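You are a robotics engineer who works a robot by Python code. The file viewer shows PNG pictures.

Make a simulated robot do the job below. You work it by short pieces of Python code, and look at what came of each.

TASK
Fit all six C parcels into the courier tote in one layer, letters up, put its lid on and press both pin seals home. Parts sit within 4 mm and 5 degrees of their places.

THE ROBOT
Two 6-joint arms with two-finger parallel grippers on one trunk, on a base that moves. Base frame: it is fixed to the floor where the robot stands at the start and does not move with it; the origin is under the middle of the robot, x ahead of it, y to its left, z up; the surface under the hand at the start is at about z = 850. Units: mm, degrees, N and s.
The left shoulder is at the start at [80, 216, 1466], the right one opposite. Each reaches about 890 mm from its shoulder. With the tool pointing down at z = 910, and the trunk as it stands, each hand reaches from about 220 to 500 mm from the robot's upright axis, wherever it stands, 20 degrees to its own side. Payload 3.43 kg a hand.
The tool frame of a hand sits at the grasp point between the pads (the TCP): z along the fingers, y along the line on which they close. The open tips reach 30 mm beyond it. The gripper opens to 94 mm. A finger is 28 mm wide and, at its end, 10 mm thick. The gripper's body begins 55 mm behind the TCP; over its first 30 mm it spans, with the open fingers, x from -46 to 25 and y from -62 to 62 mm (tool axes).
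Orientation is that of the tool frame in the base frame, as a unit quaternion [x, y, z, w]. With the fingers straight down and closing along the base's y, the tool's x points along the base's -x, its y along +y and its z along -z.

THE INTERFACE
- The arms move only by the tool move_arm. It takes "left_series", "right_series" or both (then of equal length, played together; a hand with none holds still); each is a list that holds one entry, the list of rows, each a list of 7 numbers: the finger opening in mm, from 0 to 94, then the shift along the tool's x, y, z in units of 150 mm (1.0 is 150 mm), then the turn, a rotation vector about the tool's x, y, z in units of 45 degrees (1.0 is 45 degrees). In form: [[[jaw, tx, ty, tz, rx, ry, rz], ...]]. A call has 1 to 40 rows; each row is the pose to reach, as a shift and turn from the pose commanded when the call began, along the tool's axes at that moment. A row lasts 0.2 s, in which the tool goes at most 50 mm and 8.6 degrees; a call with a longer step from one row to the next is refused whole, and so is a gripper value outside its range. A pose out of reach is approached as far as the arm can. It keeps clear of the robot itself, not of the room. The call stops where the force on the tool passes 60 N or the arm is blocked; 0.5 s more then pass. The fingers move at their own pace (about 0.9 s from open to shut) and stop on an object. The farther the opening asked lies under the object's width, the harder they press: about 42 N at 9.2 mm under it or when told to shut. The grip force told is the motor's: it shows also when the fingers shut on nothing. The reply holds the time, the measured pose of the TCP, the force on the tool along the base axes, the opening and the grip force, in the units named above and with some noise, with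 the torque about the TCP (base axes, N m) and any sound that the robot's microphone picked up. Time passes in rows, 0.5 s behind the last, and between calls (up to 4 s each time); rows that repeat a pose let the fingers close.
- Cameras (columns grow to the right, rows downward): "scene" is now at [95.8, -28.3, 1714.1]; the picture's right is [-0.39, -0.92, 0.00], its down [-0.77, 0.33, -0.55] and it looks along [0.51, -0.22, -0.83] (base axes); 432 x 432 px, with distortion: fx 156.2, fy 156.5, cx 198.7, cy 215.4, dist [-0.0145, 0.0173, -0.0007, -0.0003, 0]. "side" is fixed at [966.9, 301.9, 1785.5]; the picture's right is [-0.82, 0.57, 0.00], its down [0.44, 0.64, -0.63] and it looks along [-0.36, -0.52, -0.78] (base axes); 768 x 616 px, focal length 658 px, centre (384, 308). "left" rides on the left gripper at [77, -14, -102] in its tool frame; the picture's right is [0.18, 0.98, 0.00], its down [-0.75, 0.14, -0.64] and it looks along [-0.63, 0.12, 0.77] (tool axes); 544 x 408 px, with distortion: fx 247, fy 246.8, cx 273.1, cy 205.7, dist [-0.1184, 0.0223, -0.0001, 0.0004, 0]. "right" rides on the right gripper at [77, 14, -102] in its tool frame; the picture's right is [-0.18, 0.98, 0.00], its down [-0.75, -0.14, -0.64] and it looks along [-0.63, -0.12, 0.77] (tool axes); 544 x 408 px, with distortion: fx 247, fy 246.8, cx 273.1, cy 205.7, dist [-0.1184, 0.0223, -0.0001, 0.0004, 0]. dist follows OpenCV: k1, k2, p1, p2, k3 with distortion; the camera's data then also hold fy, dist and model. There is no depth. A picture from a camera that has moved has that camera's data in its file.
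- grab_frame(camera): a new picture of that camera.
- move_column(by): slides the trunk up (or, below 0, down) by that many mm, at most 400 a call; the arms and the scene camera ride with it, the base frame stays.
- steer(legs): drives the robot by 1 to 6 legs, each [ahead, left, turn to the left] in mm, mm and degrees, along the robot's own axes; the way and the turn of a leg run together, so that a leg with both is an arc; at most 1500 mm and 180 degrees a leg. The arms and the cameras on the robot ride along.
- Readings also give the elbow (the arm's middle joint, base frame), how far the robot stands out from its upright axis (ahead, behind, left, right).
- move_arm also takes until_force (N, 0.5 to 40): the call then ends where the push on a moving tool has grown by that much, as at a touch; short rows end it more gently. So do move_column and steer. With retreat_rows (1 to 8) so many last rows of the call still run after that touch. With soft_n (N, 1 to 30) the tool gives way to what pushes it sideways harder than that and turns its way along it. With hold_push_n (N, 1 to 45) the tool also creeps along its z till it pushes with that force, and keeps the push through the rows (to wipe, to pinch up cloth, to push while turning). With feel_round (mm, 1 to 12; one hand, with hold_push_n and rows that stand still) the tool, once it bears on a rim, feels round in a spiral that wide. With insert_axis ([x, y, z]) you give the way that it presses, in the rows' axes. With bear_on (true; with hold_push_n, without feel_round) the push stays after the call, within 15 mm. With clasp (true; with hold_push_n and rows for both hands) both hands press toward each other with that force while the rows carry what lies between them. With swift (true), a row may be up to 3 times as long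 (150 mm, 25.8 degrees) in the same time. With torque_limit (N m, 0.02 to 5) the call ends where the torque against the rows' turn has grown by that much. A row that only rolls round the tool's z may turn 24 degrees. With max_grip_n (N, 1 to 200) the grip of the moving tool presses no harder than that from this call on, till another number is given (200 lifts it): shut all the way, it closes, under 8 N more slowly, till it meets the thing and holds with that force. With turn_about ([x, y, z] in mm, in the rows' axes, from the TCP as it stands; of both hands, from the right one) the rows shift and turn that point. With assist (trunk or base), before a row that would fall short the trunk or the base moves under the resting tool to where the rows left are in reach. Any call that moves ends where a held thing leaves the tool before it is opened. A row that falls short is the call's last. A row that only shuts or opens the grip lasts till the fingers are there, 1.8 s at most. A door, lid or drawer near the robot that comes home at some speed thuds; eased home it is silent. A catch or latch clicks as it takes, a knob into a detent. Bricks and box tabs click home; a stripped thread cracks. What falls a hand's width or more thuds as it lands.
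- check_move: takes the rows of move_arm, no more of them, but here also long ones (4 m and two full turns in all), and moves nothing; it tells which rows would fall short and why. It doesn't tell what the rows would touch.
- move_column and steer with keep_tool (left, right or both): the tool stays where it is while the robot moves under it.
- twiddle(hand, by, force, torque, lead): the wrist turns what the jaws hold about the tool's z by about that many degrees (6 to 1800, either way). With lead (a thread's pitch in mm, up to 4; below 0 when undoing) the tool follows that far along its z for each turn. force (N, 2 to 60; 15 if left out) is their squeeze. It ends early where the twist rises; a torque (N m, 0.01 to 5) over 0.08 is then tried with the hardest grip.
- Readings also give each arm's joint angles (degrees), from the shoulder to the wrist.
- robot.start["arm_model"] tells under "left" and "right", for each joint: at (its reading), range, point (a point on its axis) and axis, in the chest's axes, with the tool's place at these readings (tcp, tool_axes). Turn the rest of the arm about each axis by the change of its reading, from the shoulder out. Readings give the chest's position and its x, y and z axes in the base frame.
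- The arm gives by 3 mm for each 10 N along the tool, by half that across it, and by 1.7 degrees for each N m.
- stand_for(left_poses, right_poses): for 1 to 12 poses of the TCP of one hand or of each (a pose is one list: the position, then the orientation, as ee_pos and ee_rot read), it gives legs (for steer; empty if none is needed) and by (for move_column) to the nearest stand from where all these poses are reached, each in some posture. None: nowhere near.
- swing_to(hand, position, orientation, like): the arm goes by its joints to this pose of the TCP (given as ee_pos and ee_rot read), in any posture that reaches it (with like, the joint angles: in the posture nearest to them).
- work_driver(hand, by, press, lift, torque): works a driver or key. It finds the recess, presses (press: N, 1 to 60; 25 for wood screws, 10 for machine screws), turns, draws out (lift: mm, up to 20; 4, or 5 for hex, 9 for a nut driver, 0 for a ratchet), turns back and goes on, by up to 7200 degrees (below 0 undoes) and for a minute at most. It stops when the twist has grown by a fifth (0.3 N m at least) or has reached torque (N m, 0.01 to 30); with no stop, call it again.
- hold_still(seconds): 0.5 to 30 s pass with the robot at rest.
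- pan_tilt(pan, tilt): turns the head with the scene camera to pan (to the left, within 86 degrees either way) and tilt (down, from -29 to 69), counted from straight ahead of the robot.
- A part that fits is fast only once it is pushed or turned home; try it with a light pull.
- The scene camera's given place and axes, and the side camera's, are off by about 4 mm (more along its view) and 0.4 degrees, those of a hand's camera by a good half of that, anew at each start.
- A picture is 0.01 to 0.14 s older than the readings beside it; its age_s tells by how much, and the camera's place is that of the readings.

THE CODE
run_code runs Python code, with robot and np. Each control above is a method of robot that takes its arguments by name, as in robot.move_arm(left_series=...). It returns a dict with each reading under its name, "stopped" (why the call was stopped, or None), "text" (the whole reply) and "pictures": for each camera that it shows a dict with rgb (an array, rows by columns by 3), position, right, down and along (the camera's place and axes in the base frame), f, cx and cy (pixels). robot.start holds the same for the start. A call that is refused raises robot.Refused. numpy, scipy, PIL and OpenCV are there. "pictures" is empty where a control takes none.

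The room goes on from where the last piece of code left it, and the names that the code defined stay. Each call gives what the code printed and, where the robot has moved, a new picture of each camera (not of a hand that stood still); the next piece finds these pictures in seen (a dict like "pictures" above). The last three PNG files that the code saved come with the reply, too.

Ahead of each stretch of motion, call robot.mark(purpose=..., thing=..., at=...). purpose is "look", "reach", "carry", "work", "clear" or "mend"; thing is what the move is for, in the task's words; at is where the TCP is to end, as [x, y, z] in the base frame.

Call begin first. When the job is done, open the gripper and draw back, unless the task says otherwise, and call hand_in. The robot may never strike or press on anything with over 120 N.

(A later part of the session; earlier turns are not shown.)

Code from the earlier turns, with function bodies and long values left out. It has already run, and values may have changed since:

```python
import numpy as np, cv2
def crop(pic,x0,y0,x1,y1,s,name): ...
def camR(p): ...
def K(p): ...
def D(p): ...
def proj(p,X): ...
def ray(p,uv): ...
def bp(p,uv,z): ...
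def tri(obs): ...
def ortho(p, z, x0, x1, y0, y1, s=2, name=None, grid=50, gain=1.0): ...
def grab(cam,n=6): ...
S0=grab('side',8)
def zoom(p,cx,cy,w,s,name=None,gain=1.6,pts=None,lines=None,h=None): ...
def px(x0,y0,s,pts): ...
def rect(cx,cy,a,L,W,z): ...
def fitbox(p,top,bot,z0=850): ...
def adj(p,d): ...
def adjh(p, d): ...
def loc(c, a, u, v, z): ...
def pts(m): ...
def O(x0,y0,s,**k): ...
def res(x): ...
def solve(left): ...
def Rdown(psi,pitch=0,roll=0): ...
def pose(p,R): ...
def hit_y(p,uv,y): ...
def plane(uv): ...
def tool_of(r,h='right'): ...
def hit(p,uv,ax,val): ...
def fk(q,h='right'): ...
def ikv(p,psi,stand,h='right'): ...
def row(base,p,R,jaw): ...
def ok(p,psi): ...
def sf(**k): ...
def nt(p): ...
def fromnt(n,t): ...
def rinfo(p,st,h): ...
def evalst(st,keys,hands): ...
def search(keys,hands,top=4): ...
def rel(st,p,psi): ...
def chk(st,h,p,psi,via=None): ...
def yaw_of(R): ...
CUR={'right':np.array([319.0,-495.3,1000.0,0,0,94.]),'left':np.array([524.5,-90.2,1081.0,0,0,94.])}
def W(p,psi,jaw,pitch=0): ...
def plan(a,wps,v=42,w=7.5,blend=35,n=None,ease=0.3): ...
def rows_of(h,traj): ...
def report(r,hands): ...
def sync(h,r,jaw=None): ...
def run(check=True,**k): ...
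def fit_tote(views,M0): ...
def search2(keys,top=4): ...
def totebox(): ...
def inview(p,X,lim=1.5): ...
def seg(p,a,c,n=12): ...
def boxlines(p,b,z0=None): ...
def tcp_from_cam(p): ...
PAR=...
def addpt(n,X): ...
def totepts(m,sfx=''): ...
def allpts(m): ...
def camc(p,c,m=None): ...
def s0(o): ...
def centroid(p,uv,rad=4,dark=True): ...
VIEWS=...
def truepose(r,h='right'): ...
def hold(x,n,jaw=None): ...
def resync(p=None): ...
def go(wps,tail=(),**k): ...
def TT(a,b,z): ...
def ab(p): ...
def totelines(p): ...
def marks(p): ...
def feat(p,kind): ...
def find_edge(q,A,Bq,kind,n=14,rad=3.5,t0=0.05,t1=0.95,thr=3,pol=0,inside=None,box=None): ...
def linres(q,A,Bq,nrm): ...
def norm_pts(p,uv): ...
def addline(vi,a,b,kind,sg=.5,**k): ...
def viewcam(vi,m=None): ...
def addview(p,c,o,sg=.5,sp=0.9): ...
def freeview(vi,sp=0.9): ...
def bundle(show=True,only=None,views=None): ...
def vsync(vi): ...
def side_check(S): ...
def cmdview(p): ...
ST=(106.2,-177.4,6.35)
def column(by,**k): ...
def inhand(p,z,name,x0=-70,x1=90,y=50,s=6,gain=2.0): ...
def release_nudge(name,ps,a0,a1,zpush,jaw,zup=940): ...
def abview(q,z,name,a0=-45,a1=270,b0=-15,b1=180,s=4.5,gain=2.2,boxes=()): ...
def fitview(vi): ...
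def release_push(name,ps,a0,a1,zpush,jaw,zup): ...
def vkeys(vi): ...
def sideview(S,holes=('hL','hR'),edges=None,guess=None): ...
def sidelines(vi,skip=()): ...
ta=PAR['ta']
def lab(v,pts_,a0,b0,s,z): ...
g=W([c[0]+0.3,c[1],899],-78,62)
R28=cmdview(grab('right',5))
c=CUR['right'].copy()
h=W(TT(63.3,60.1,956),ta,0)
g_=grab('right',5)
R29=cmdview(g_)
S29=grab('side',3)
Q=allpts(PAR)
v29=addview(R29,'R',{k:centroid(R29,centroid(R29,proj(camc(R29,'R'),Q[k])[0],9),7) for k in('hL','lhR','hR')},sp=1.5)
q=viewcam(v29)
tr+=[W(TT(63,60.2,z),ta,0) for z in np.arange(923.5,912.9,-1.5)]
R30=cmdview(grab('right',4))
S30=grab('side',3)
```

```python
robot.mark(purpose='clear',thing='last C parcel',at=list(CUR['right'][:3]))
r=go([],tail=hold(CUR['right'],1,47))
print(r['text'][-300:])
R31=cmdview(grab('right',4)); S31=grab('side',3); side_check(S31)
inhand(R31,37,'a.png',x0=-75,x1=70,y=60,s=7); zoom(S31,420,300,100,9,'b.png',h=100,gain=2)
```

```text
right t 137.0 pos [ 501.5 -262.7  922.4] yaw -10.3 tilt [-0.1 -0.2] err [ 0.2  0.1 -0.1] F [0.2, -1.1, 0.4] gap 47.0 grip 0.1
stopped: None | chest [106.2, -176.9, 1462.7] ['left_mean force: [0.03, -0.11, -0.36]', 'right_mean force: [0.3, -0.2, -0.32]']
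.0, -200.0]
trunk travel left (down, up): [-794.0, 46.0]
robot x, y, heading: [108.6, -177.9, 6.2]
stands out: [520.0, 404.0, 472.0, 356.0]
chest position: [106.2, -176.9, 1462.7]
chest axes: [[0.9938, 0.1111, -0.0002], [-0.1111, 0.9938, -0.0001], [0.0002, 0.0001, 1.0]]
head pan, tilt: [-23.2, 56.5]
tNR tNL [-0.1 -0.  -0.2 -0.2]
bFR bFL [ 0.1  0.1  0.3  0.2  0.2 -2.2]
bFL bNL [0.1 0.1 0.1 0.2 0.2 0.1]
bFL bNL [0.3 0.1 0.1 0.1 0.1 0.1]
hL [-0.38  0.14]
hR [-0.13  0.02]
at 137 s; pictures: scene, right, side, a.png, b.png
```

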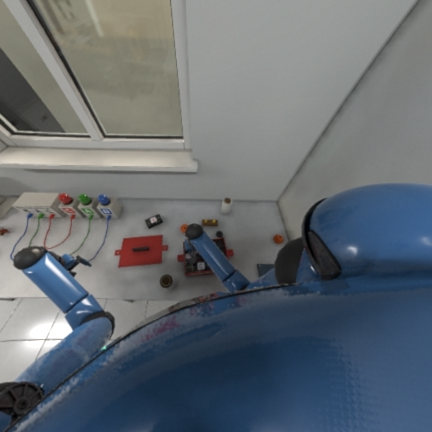

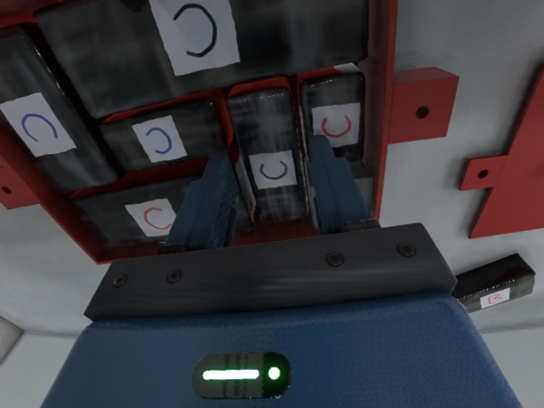

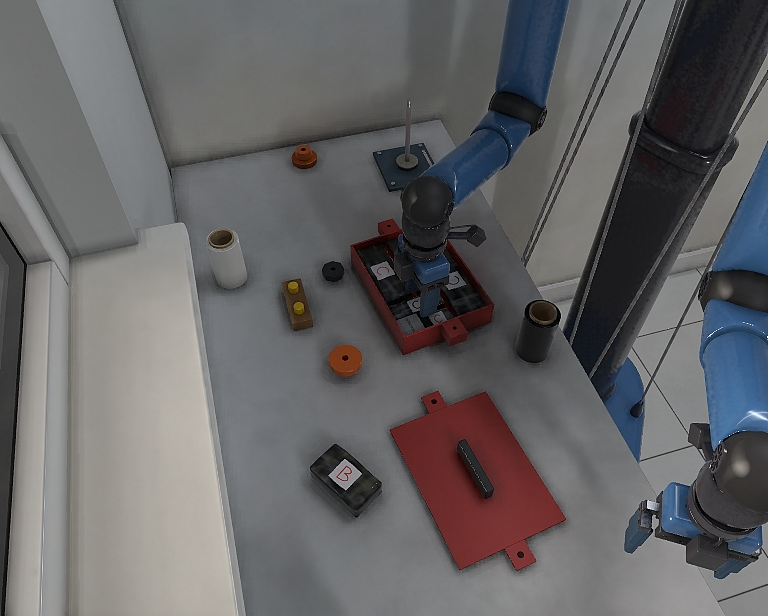

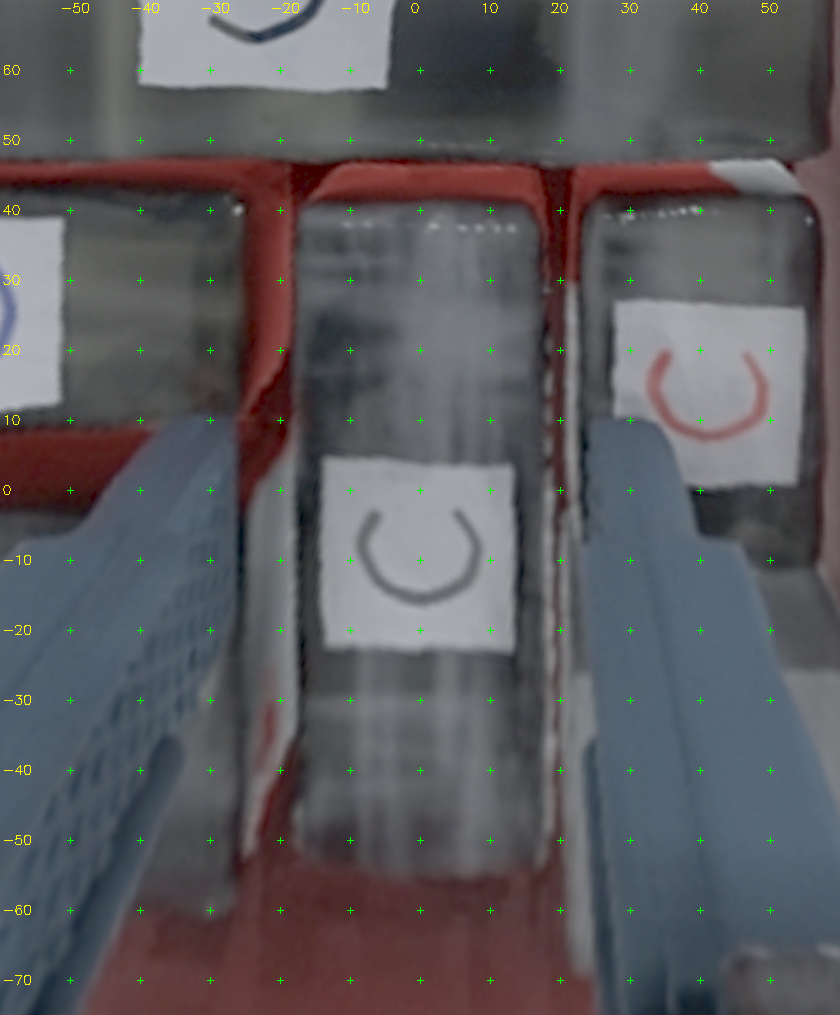

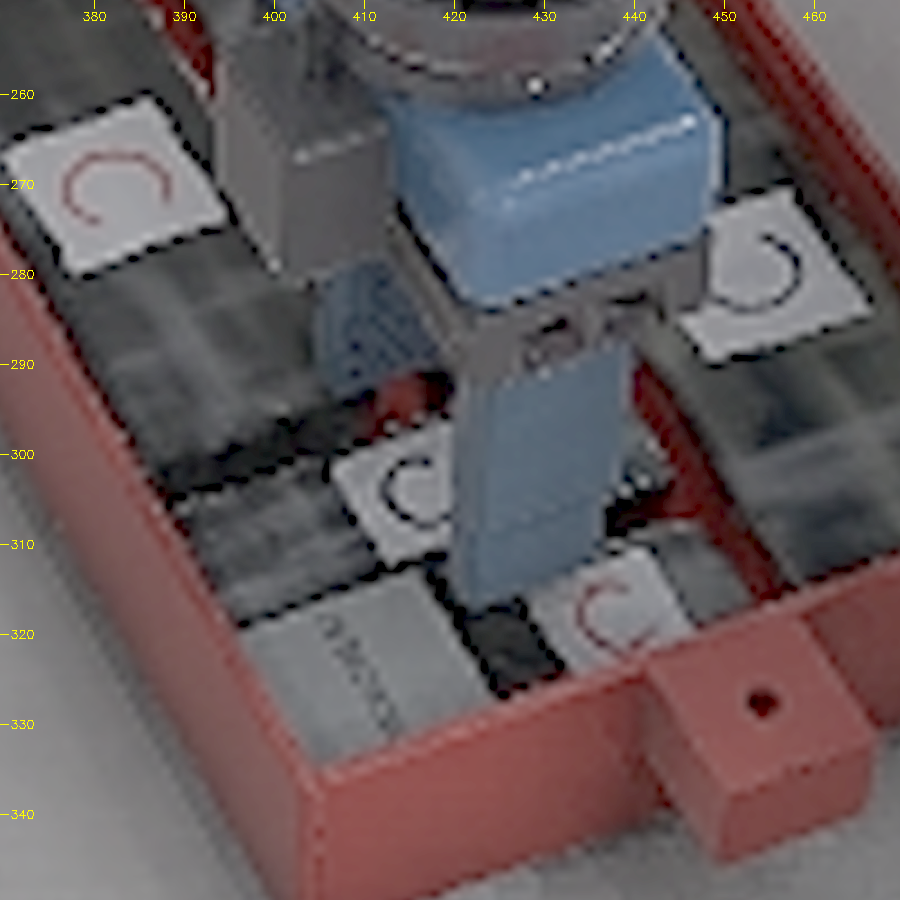

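```python
qs=camc(S0,'S'); ZL=PAR['z0']+PAR['lz']
HB,e=fitbox(qs,px(360,380,5,[(493,308),(526,295),(669,545),(637,561)]),px(360,380,5,[(628,592),(660,578),(488,350)]),ZL); print(np.round(HB,1),e,ZL)
la=PAR['la']; h=W([PAR['lx'],PAR['ly'],962],la-90,40)
print(ikv(h[:3],h[3],(*ST,1463)))
robot.mark(purpose='reach',thing='tote lid by its handle',at=[PAR['lx'],PAR['ly'],893])
c=CUR['right'].copy()
r=go([W(np.r_[c[:2],968],ta,47),h],blend=[30],tail=hold(h,1))
g_=grab('right',5); print(np.round(tcp_from_cam(g_)[0]-CUR['right'][:3],1)); R32=cmdview(g_); q=camc(R32,'R')
LB=lambda:[PAR['lx'],PAR['ly'],PAR['la']+90,PAR['lL'],PAR['lW'],0]
zoom(q,272,135,500,2.8,'a.png',h=270,lines=boxlines(q,HB,ZL)+boxlines(q,LB(),ZL),gain=1.8,pts=proj(q,[allpts(PAR)['lhR']]))
S32=grab('side',5); abview(camc(S32,'S'),887,'b.png')
```

```text
[614.7  28.   79.7  86.5  10.9  24.7] 0.26898697704921565 857.7067173867551
{'J1': -39, 'J2': 40, 'J4': 49, 'J6': -89, 'J7': 146, 'r': 578, 'el': [393.0, -197.0, 1210.0]}
right t 141.0 pos [614.7  29.7 961.5] yaw -100.9 tilt [-0.3  0. ] err [-0.7  1.7 -0.5] F [-0.5, 0.2, 0.7] gap 40.4 grip 0.1
stopped: None | chest [106.3, -176.7, 1462.7] []
[-0.   1.  -0.7]
at 141 s; pictures: scene, right, side, a.png, b.png
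```

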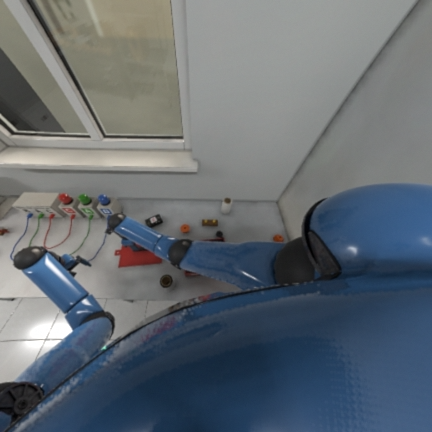

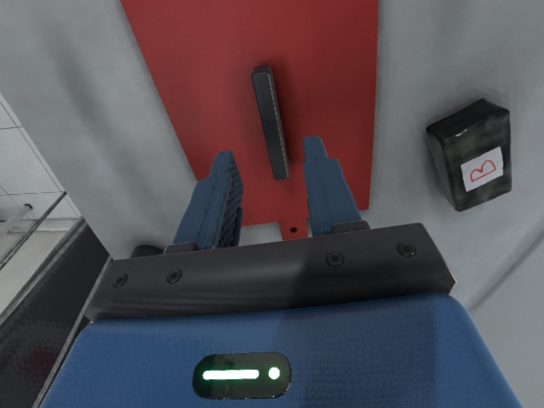

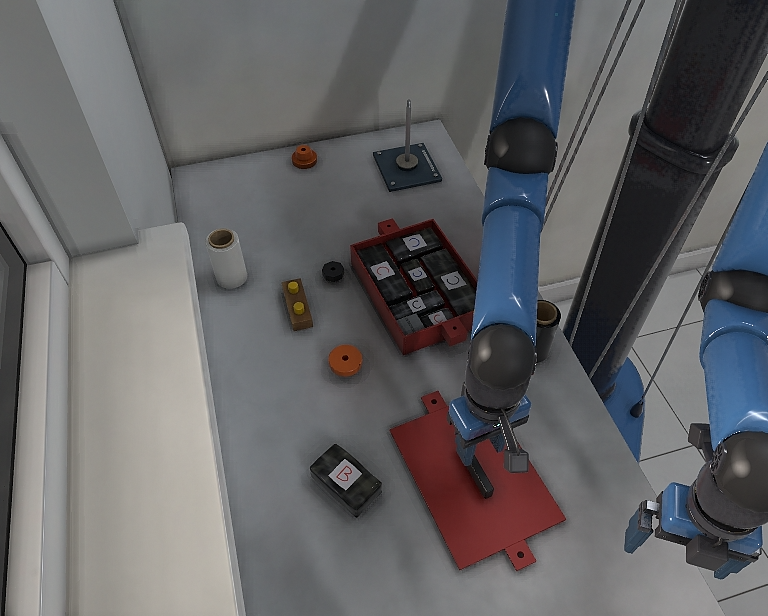

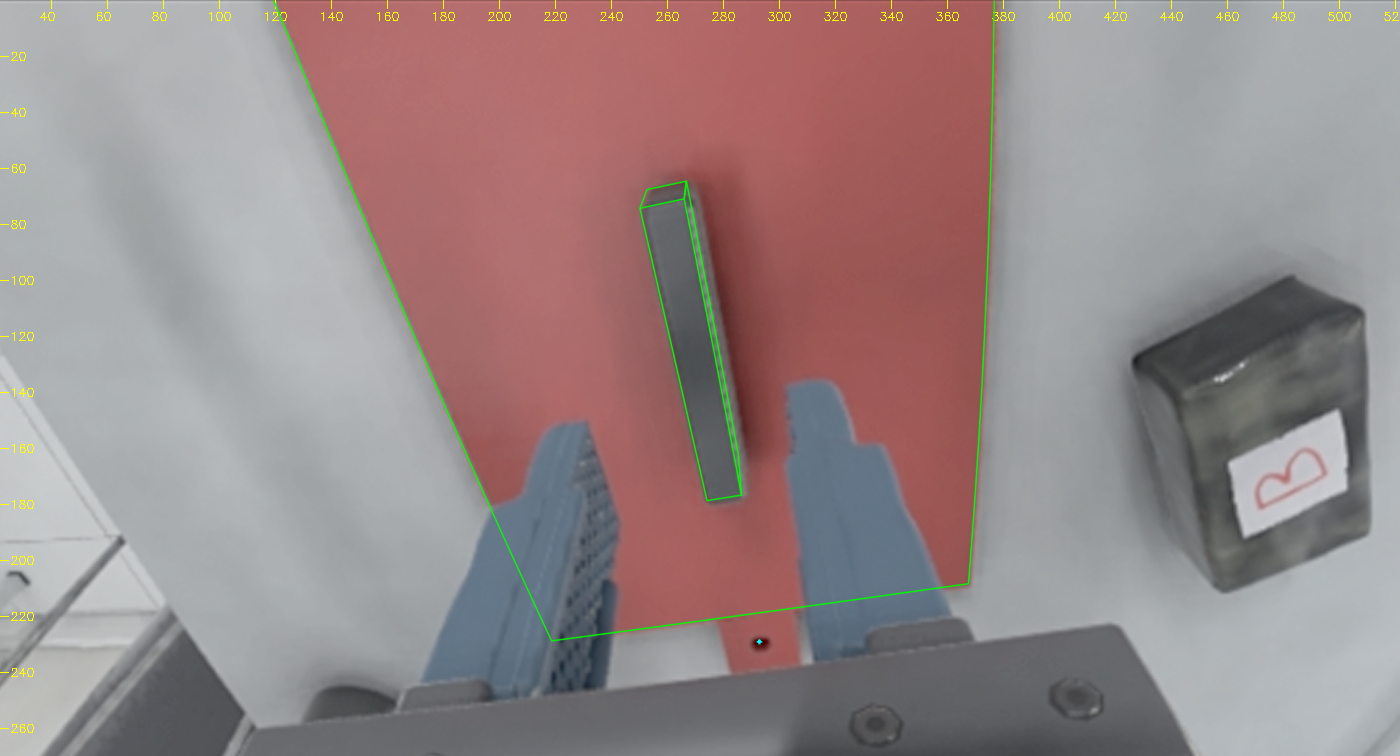

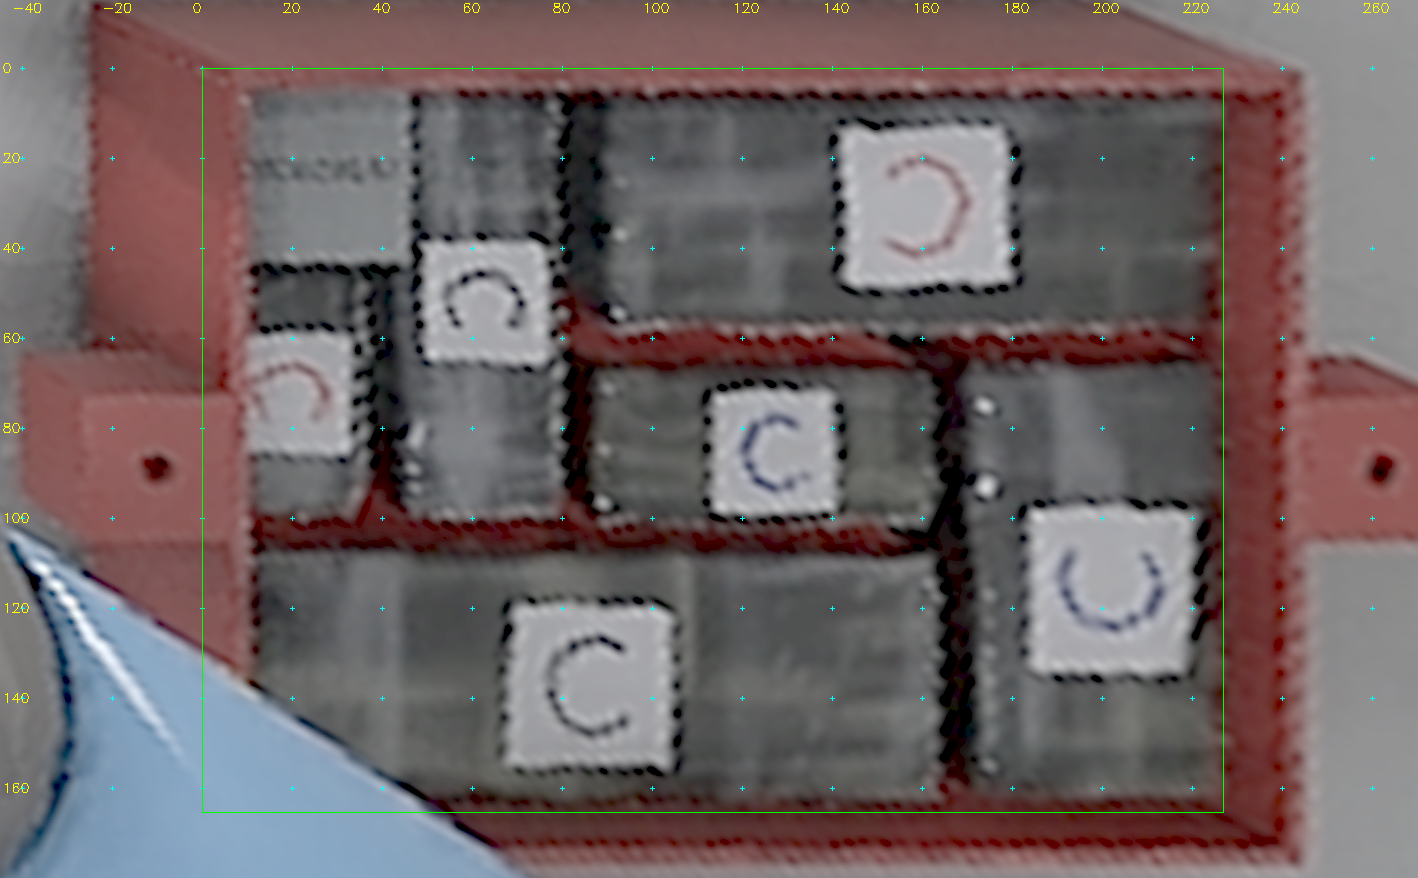

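```python
robot.mark(purpose='reach',thing='tote lid by its handle',at=[PAR['lx'],PAR['ly'],893])
r=column(-68)
r=go([],tail=hold(CUR['right'],1,0),max_grip_n=30)
R33=cmdview(grab('right',5)); S33=grab('side',4); inhand(R33,11,'a.png',x0=-60,x1=80,y=110,s=6)
zoom(S33,470,480,220,5,'b.png',h=200)
```

```text
right t 142.4 pos [616.   29.9 892.9] yaw -100.9 tilt [-0.3  0. ] err [ 0.6  1.9 -1.1] F [-0.5, 0.0, 0.9] gap 40.4 grip 0.1
stopped: None | chest [107.2, -177.4, 1396.1] []
right t 144.2 pos [615.7  30.  892.6] yaw -100.9 tilt [-0.2 -0.1] err [ 0.3  2.  -1.4] F [0.1, 0.2, 0.9] gap 13.5 grip 25.8
stopped: None | chest [107.2, -177.6, 1396.1] ['left_mean force: [0.04, -0.03, -0.04]', 'right_mean force: [-0.19, -0.39, 0.09]']
at 144 s; pictures: scene, right, left, side, a.png, b.png
```

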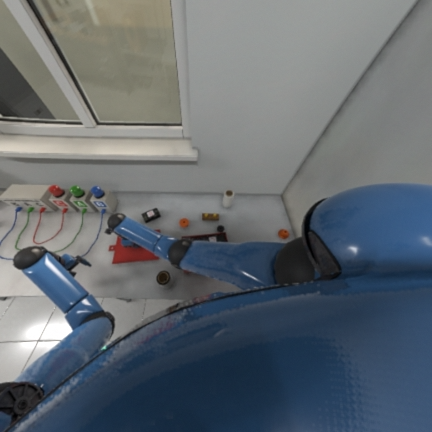

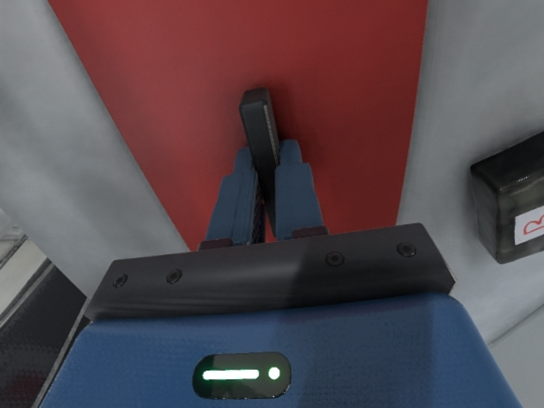

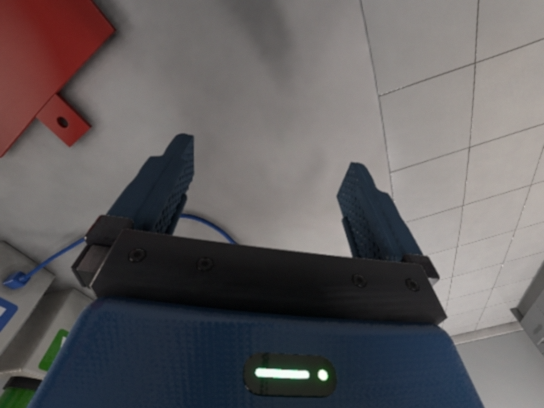

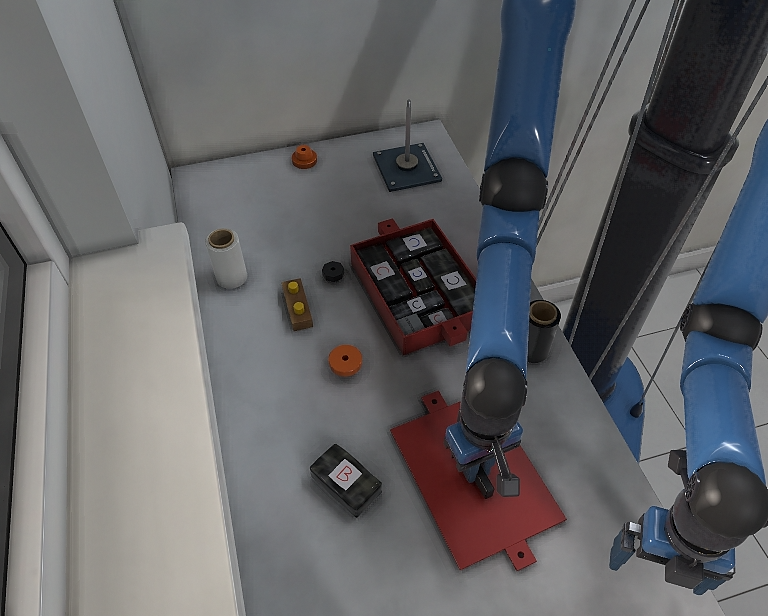

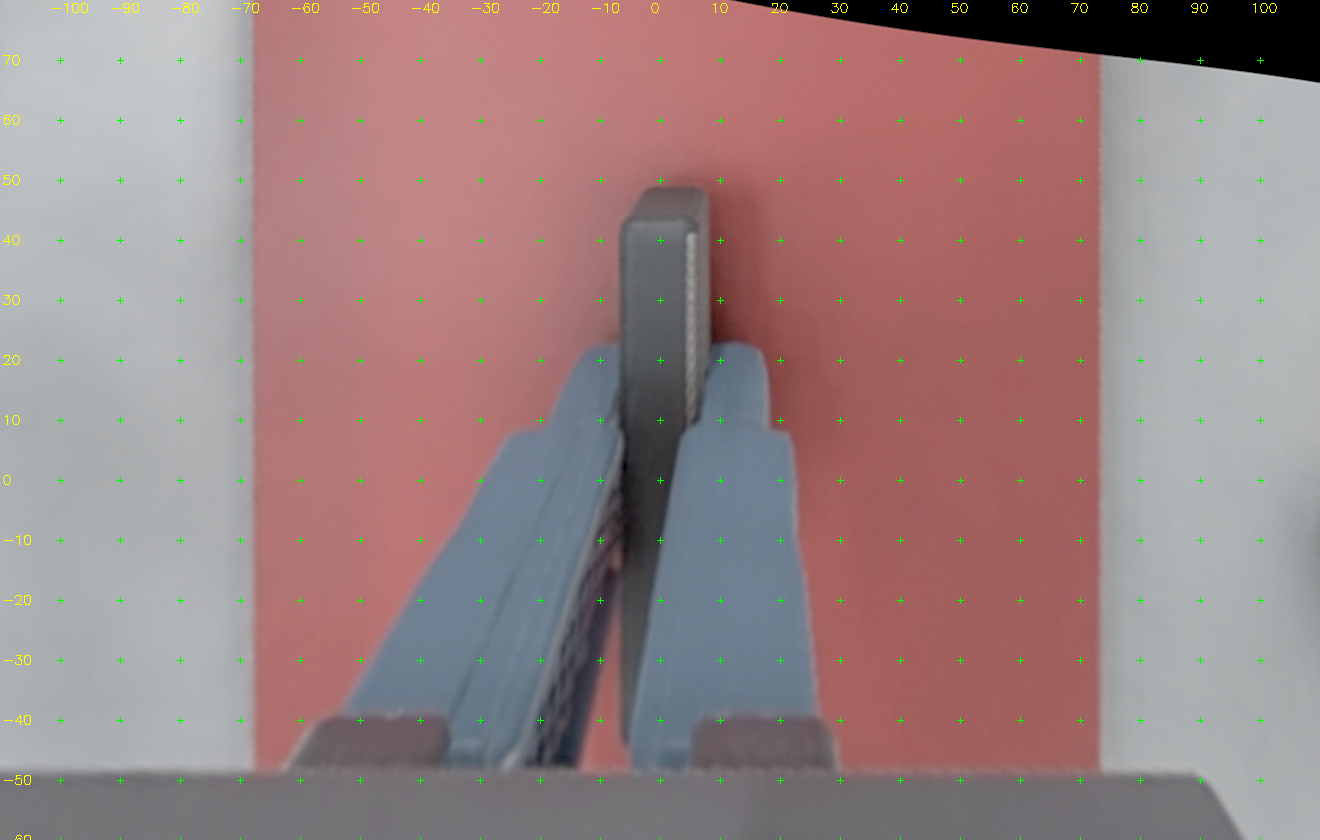

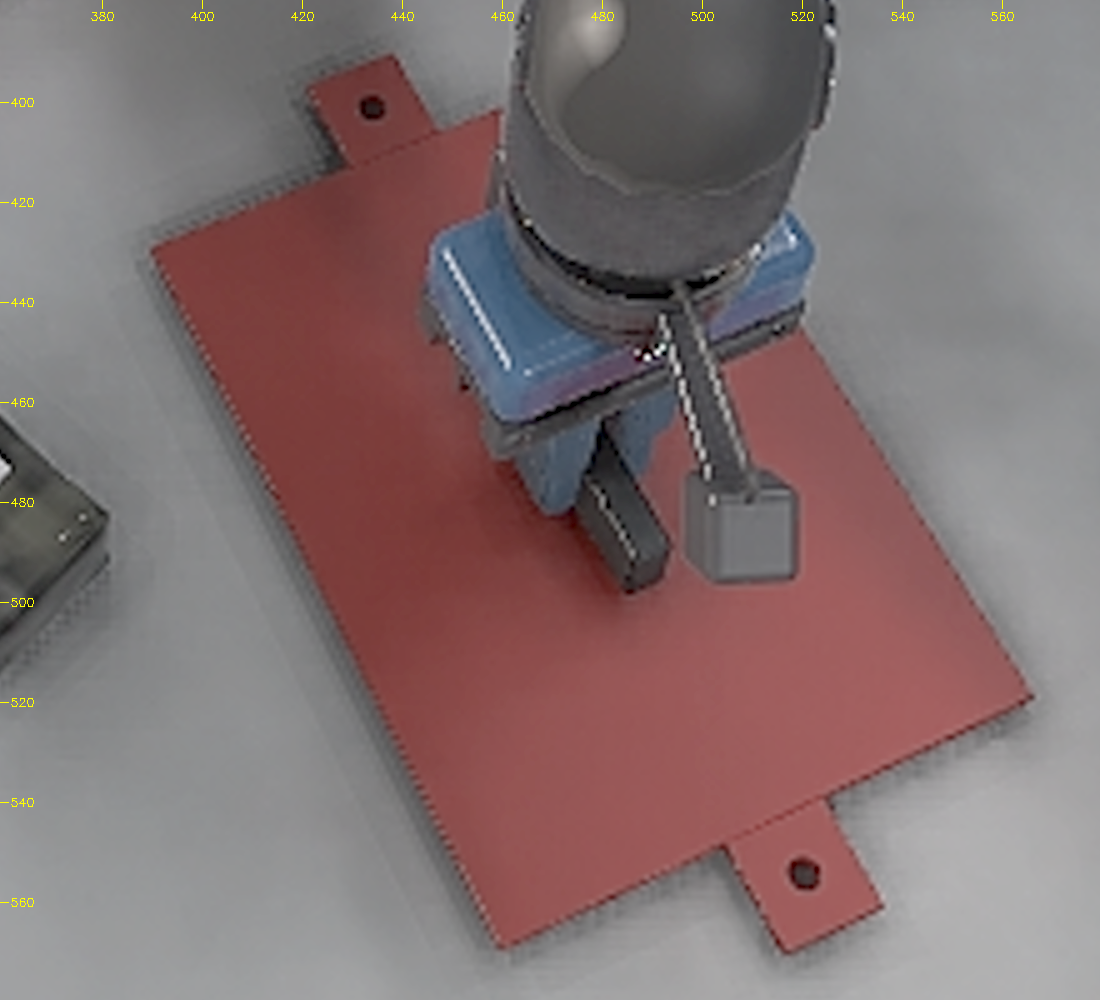

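```python
h=W([PAR['tx'],PAR['ty'],955],ta-90,0)
robot.mark(purpose='carry',thing='lid onto the tote',at=[PAR['tx'],PAR['ty'],944])
r=column(68)
r=go([W([565,-235,972],ta-90,0),W([PAR['tx']+6,PAR['ty']+4,968],ta-90,0),h],blend=[110,10],v=36,tail=hold(h,2))
g_=grab('right',5); print(np.round(tcp_from_cam(g_)[0]-CUR['right'][:3],1)); R34=cmdview(g_); q=camc(R34,'R'); S34=grab('side',6)
zoom(q,272,135,544,2.6,'a.png',h=270,lines=totelines(q),gain=1.8,pts=marks(q))
qs=camc(S34,'S'); zoom(qs,425,280,170,7,'b.png',h=170,pts=marks(qs),gain=1.8)
```

```text
right t 145.6 pos [615.3  27.5 959.8] yaw -100.9 tilt [-0.2 -0.1] err [-0.1 -0.5 -2.2] F [-0.3, -0.4, -1.5] gap 13.5 grip 25.8
stopped: None | chest [107.0, -176.2, 1462.7] []
right t 148.8 pos [ 470.6 -308.   956.7] yaw -100.2 tilt [-0.2 -0.1] err [0.7 0.4 1.7] F [0.0, 1.1, -2.5] gap 13.5 grip 25.5
stopped: None | chest [107.1, -176.3, 1462.7] ['left_mean force: [0.07, 0.0, -0.31]', 'right_mean force: [-0.3, -0.05, -1.64]']
[0.1 1.5 1.3]
at 149 s; pictures: scene, right, left, side, a.png, b.png
```

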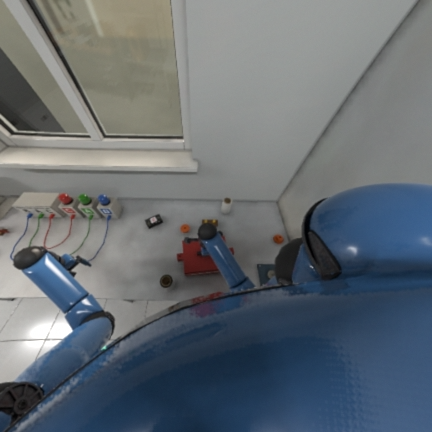

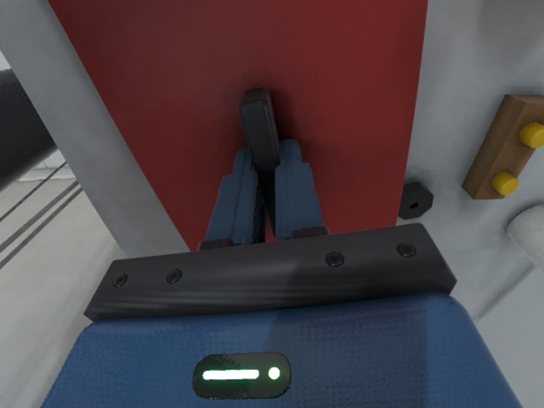

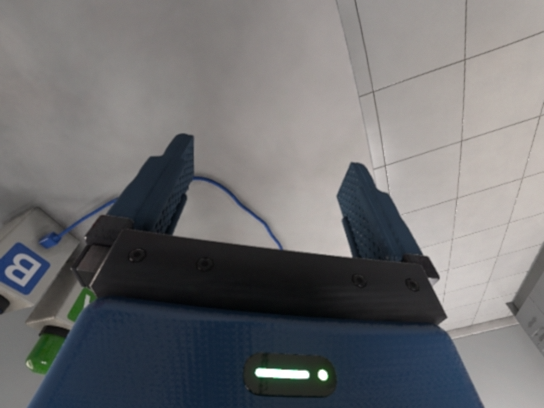

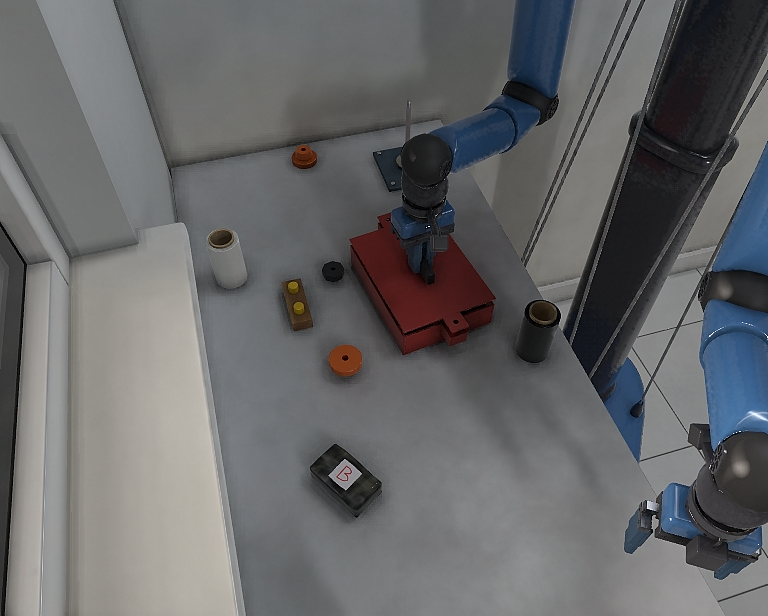

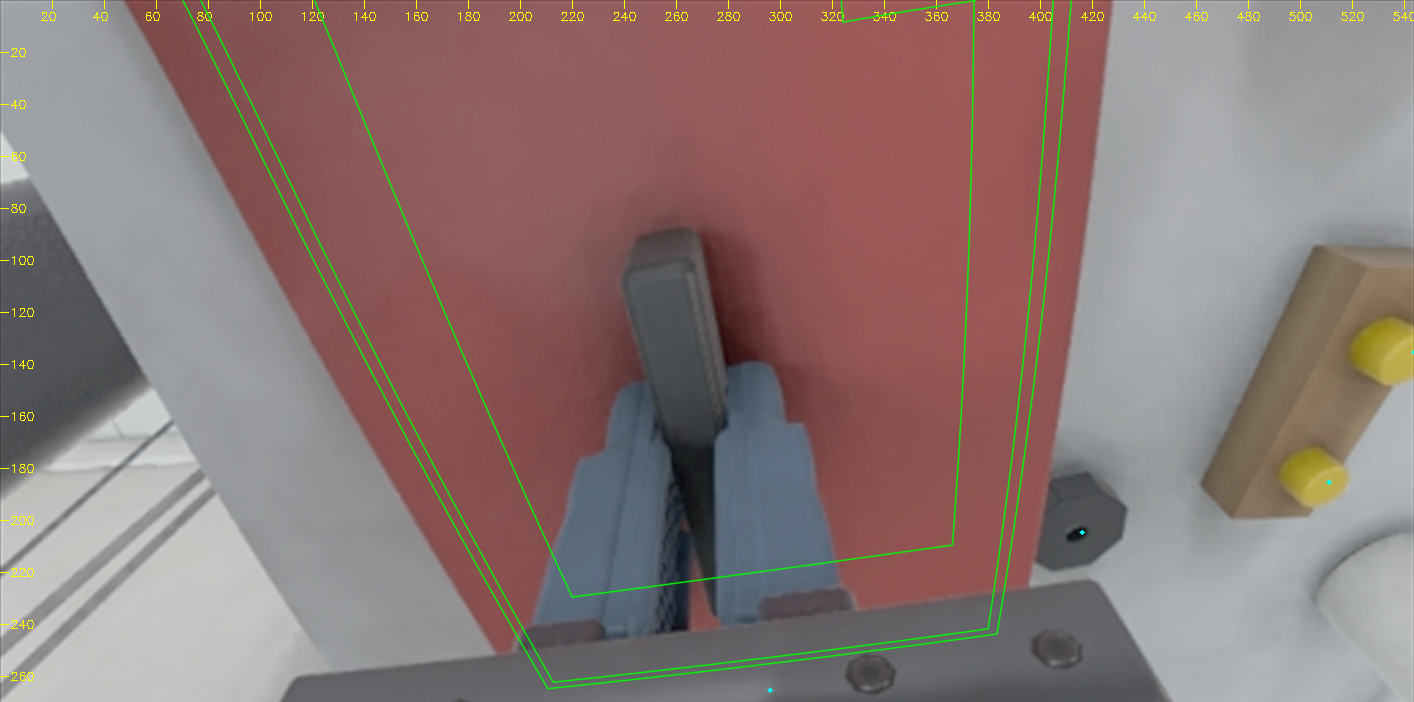

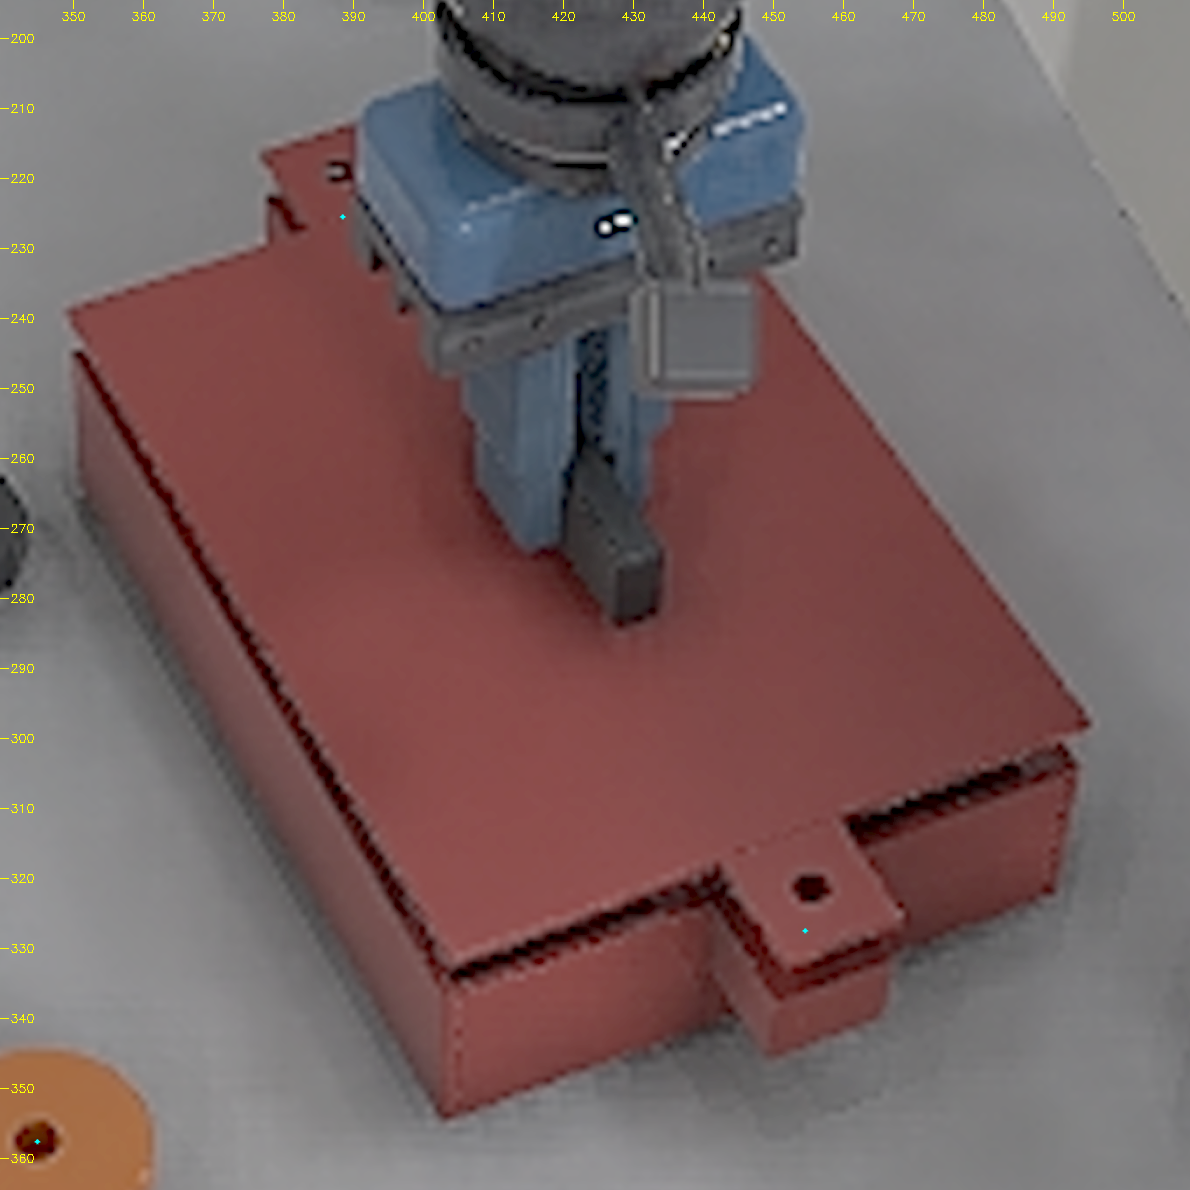

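```python
def yellow_top(q,name,guess):
    pass
zoom(R34,480,170,130,9,'a.png',h=120,gain=1.5)
v34=addview(R34,'R',{'nut':centroid(R34,(413.5,204.6),5),**O(0,0,2.6,pinR=(1324,481))},sp=1.5,sg=.4)
fitview(v34); p=VIEWS[v34][0]; t_,R_=tcp_from_cam(adj(p,np.array([PAR[k] for k in vkeys(v34)]))); print('hand',t_,yaw_of(R_))
PARL={k:PAR[k] for k in('lx','ly','la','lz')}
PAR.update(lx=PAR['tx'],ly=PAR['ty'],la=PAR['ta'],lz=t_[2]-35.7-PAR['z0'])
vs2=addview(S34,'S',{'lhL':centroid(S34,(455.3,321.3),4),**O(340,195,7,lFR=(66,311),lNL=(1092,722))},sg=.3)
bundle(only=['lx','ly','la'],views=[vs2],show=False)
addline(vs2,'lFR','lNR','red',n=6,rad=2,sg=.3,t1=.36); addline(vs2,'lNR','lNL','red',n=8,rad=2,sg=.3,t0=.35)
bundle(only=['lx','ly','la'],views=[vs2]); print('lid minus tote',PAR['lx']-PAR['tx'],PAR['ly']-PAR['ty'],PAR['la']-PAR['ta'])
bundle(only=['lx','ly','la','lz'],views=[vs2])
side_check(S34)
```

```text
V26_0 1.74(0.7), V26_1 -0.37(0.9), V26_2 -0.07(0.9), V26_3 0.00(0.1), V26_4 -0.04(0.1), V26_5 -0.01(0.1)
rms 0.6884963644550732 []
hand [ 471.73731667 -308.77140435  954.90891807] -100.3350505520599
27 lFR lNR [-0.2 -0.3 -0.3 -0.3 -0.2 -0.4]
27 lNR lNL [-0.4 -0.3 -0.3 -0.3 -0.3 -0.3 -0.2 -0.1]
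lx 470.23(0.3), ly -308.70(0.3), la -9.96(0.2)
rms 0.65900168310453 []
lid minus tote 0.29996638508856677 -0.2931347894633518 0.36859365875928063
lx 471.09(1.1), ly -307.73(1.2), la -9.96(0.2), lz 68.21(1.6)
rms 0.6563370613464273 []
tFR tNR [-0.8 -0.1  2. ]
tNR tNL [-1.5 -0.9]
bFR bFL [-0.   0.   0.1  0.2  0.2 -0.6]
bFL bNL [0.1 0.1 0.1 0.1 0.2 0. ]
bFL bNL [0.2 0.1 0.1 0.2 0.1 0.1]
hL [3.14 2.41]
hR [ 2.33 -0.84]
at 149 s; pictures: a.png
```

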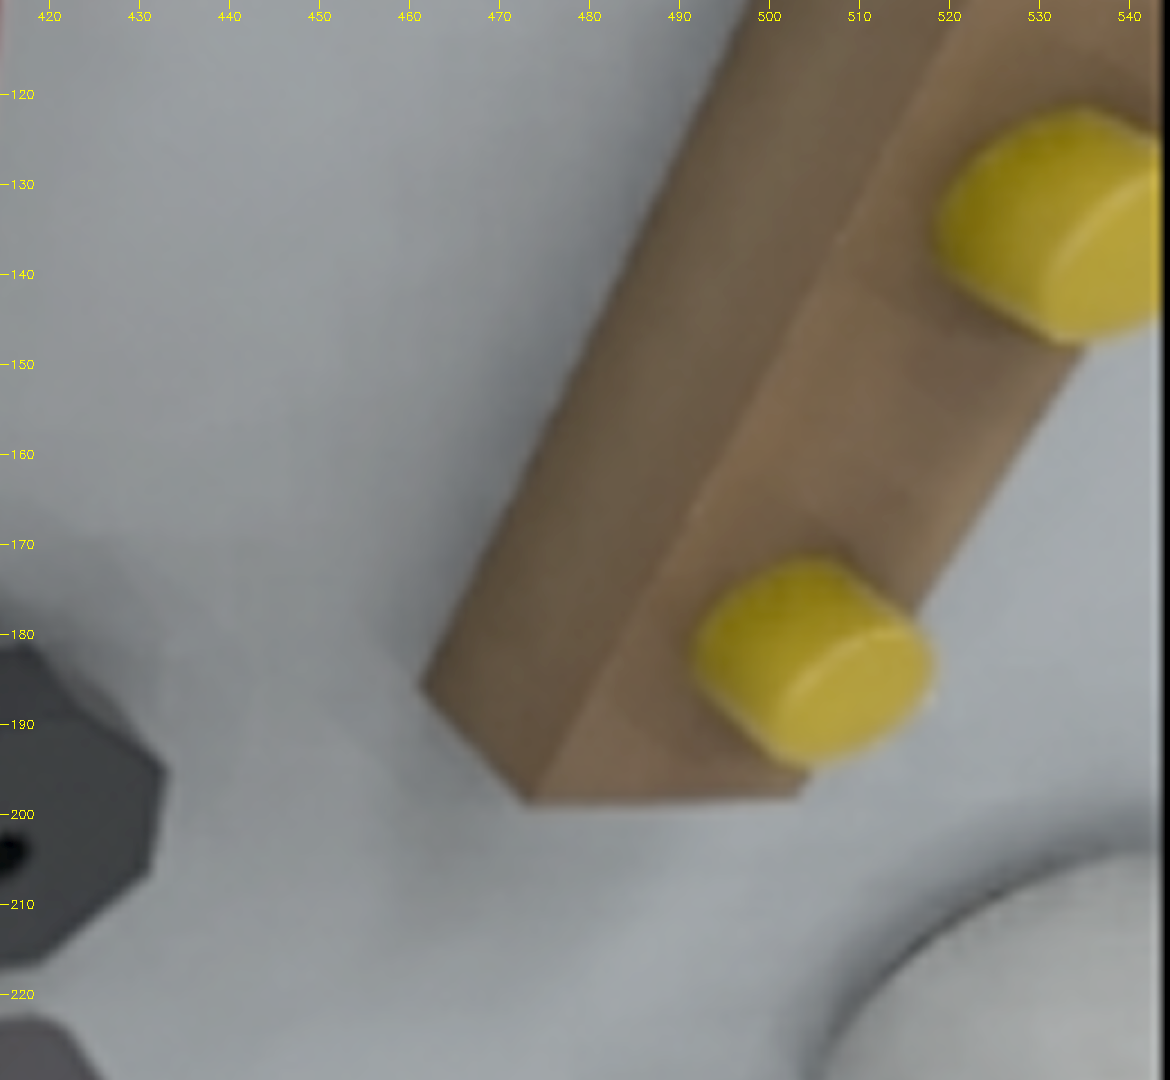

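```python
CUR['right'][:4]+=[1.2,0.3,1.0,0.15]
robot.mark(purpose='carry',thing='lid onto the tote',at=[PAR['tx'],PAR['ty'],942])
tr=[W([PAR['tx'],PAR['ty'],z],ta-90,0) for z in (954.5,952,949.5,947.5,946,944.5,943,941.5,940,938.5,937)]
r=run(right=tr,until_force=6)
R35=cmdview(grab('right',4)); S35=grab('side',6); side_check(S35)
qs=camc(S35,'S'); zoom(qs,425,280,170,7,'b.png',h=170,pts=marks(qs),gain=1.8)
```

```text
right t 151.2 pos [ 468.5 -307.4  941.9] yaw -100.3 tilt [-0.2  0. ] err [-1.4  1.   4.9] F [0.3, 0.4, -2.7] gap 13.5 grip 25.2
stopped: stopped in row 9 (right hand): the force on the tool changed by as much as was asked; the commanded pose now lies on the row's line, as far along as the tool got | chest [107.1, -176.3, 1462.6] []
tNR tNL [-1.1 -1.2 -1.3 -1.4]
bFR bFL [-0.1  0.1  0.2  0.2  0.3 -0.4]
bFL bNL [0.1 0.1 0.1 0.1 0.3 0.1]
bFL bNL [0.2 0.1 0.1 0.2 0.1 0.1]
hL [ 0.38 -1.82]
hR [ 0.29 -1.14]
at 151 s; pictures: scene, right, side, b.png
```

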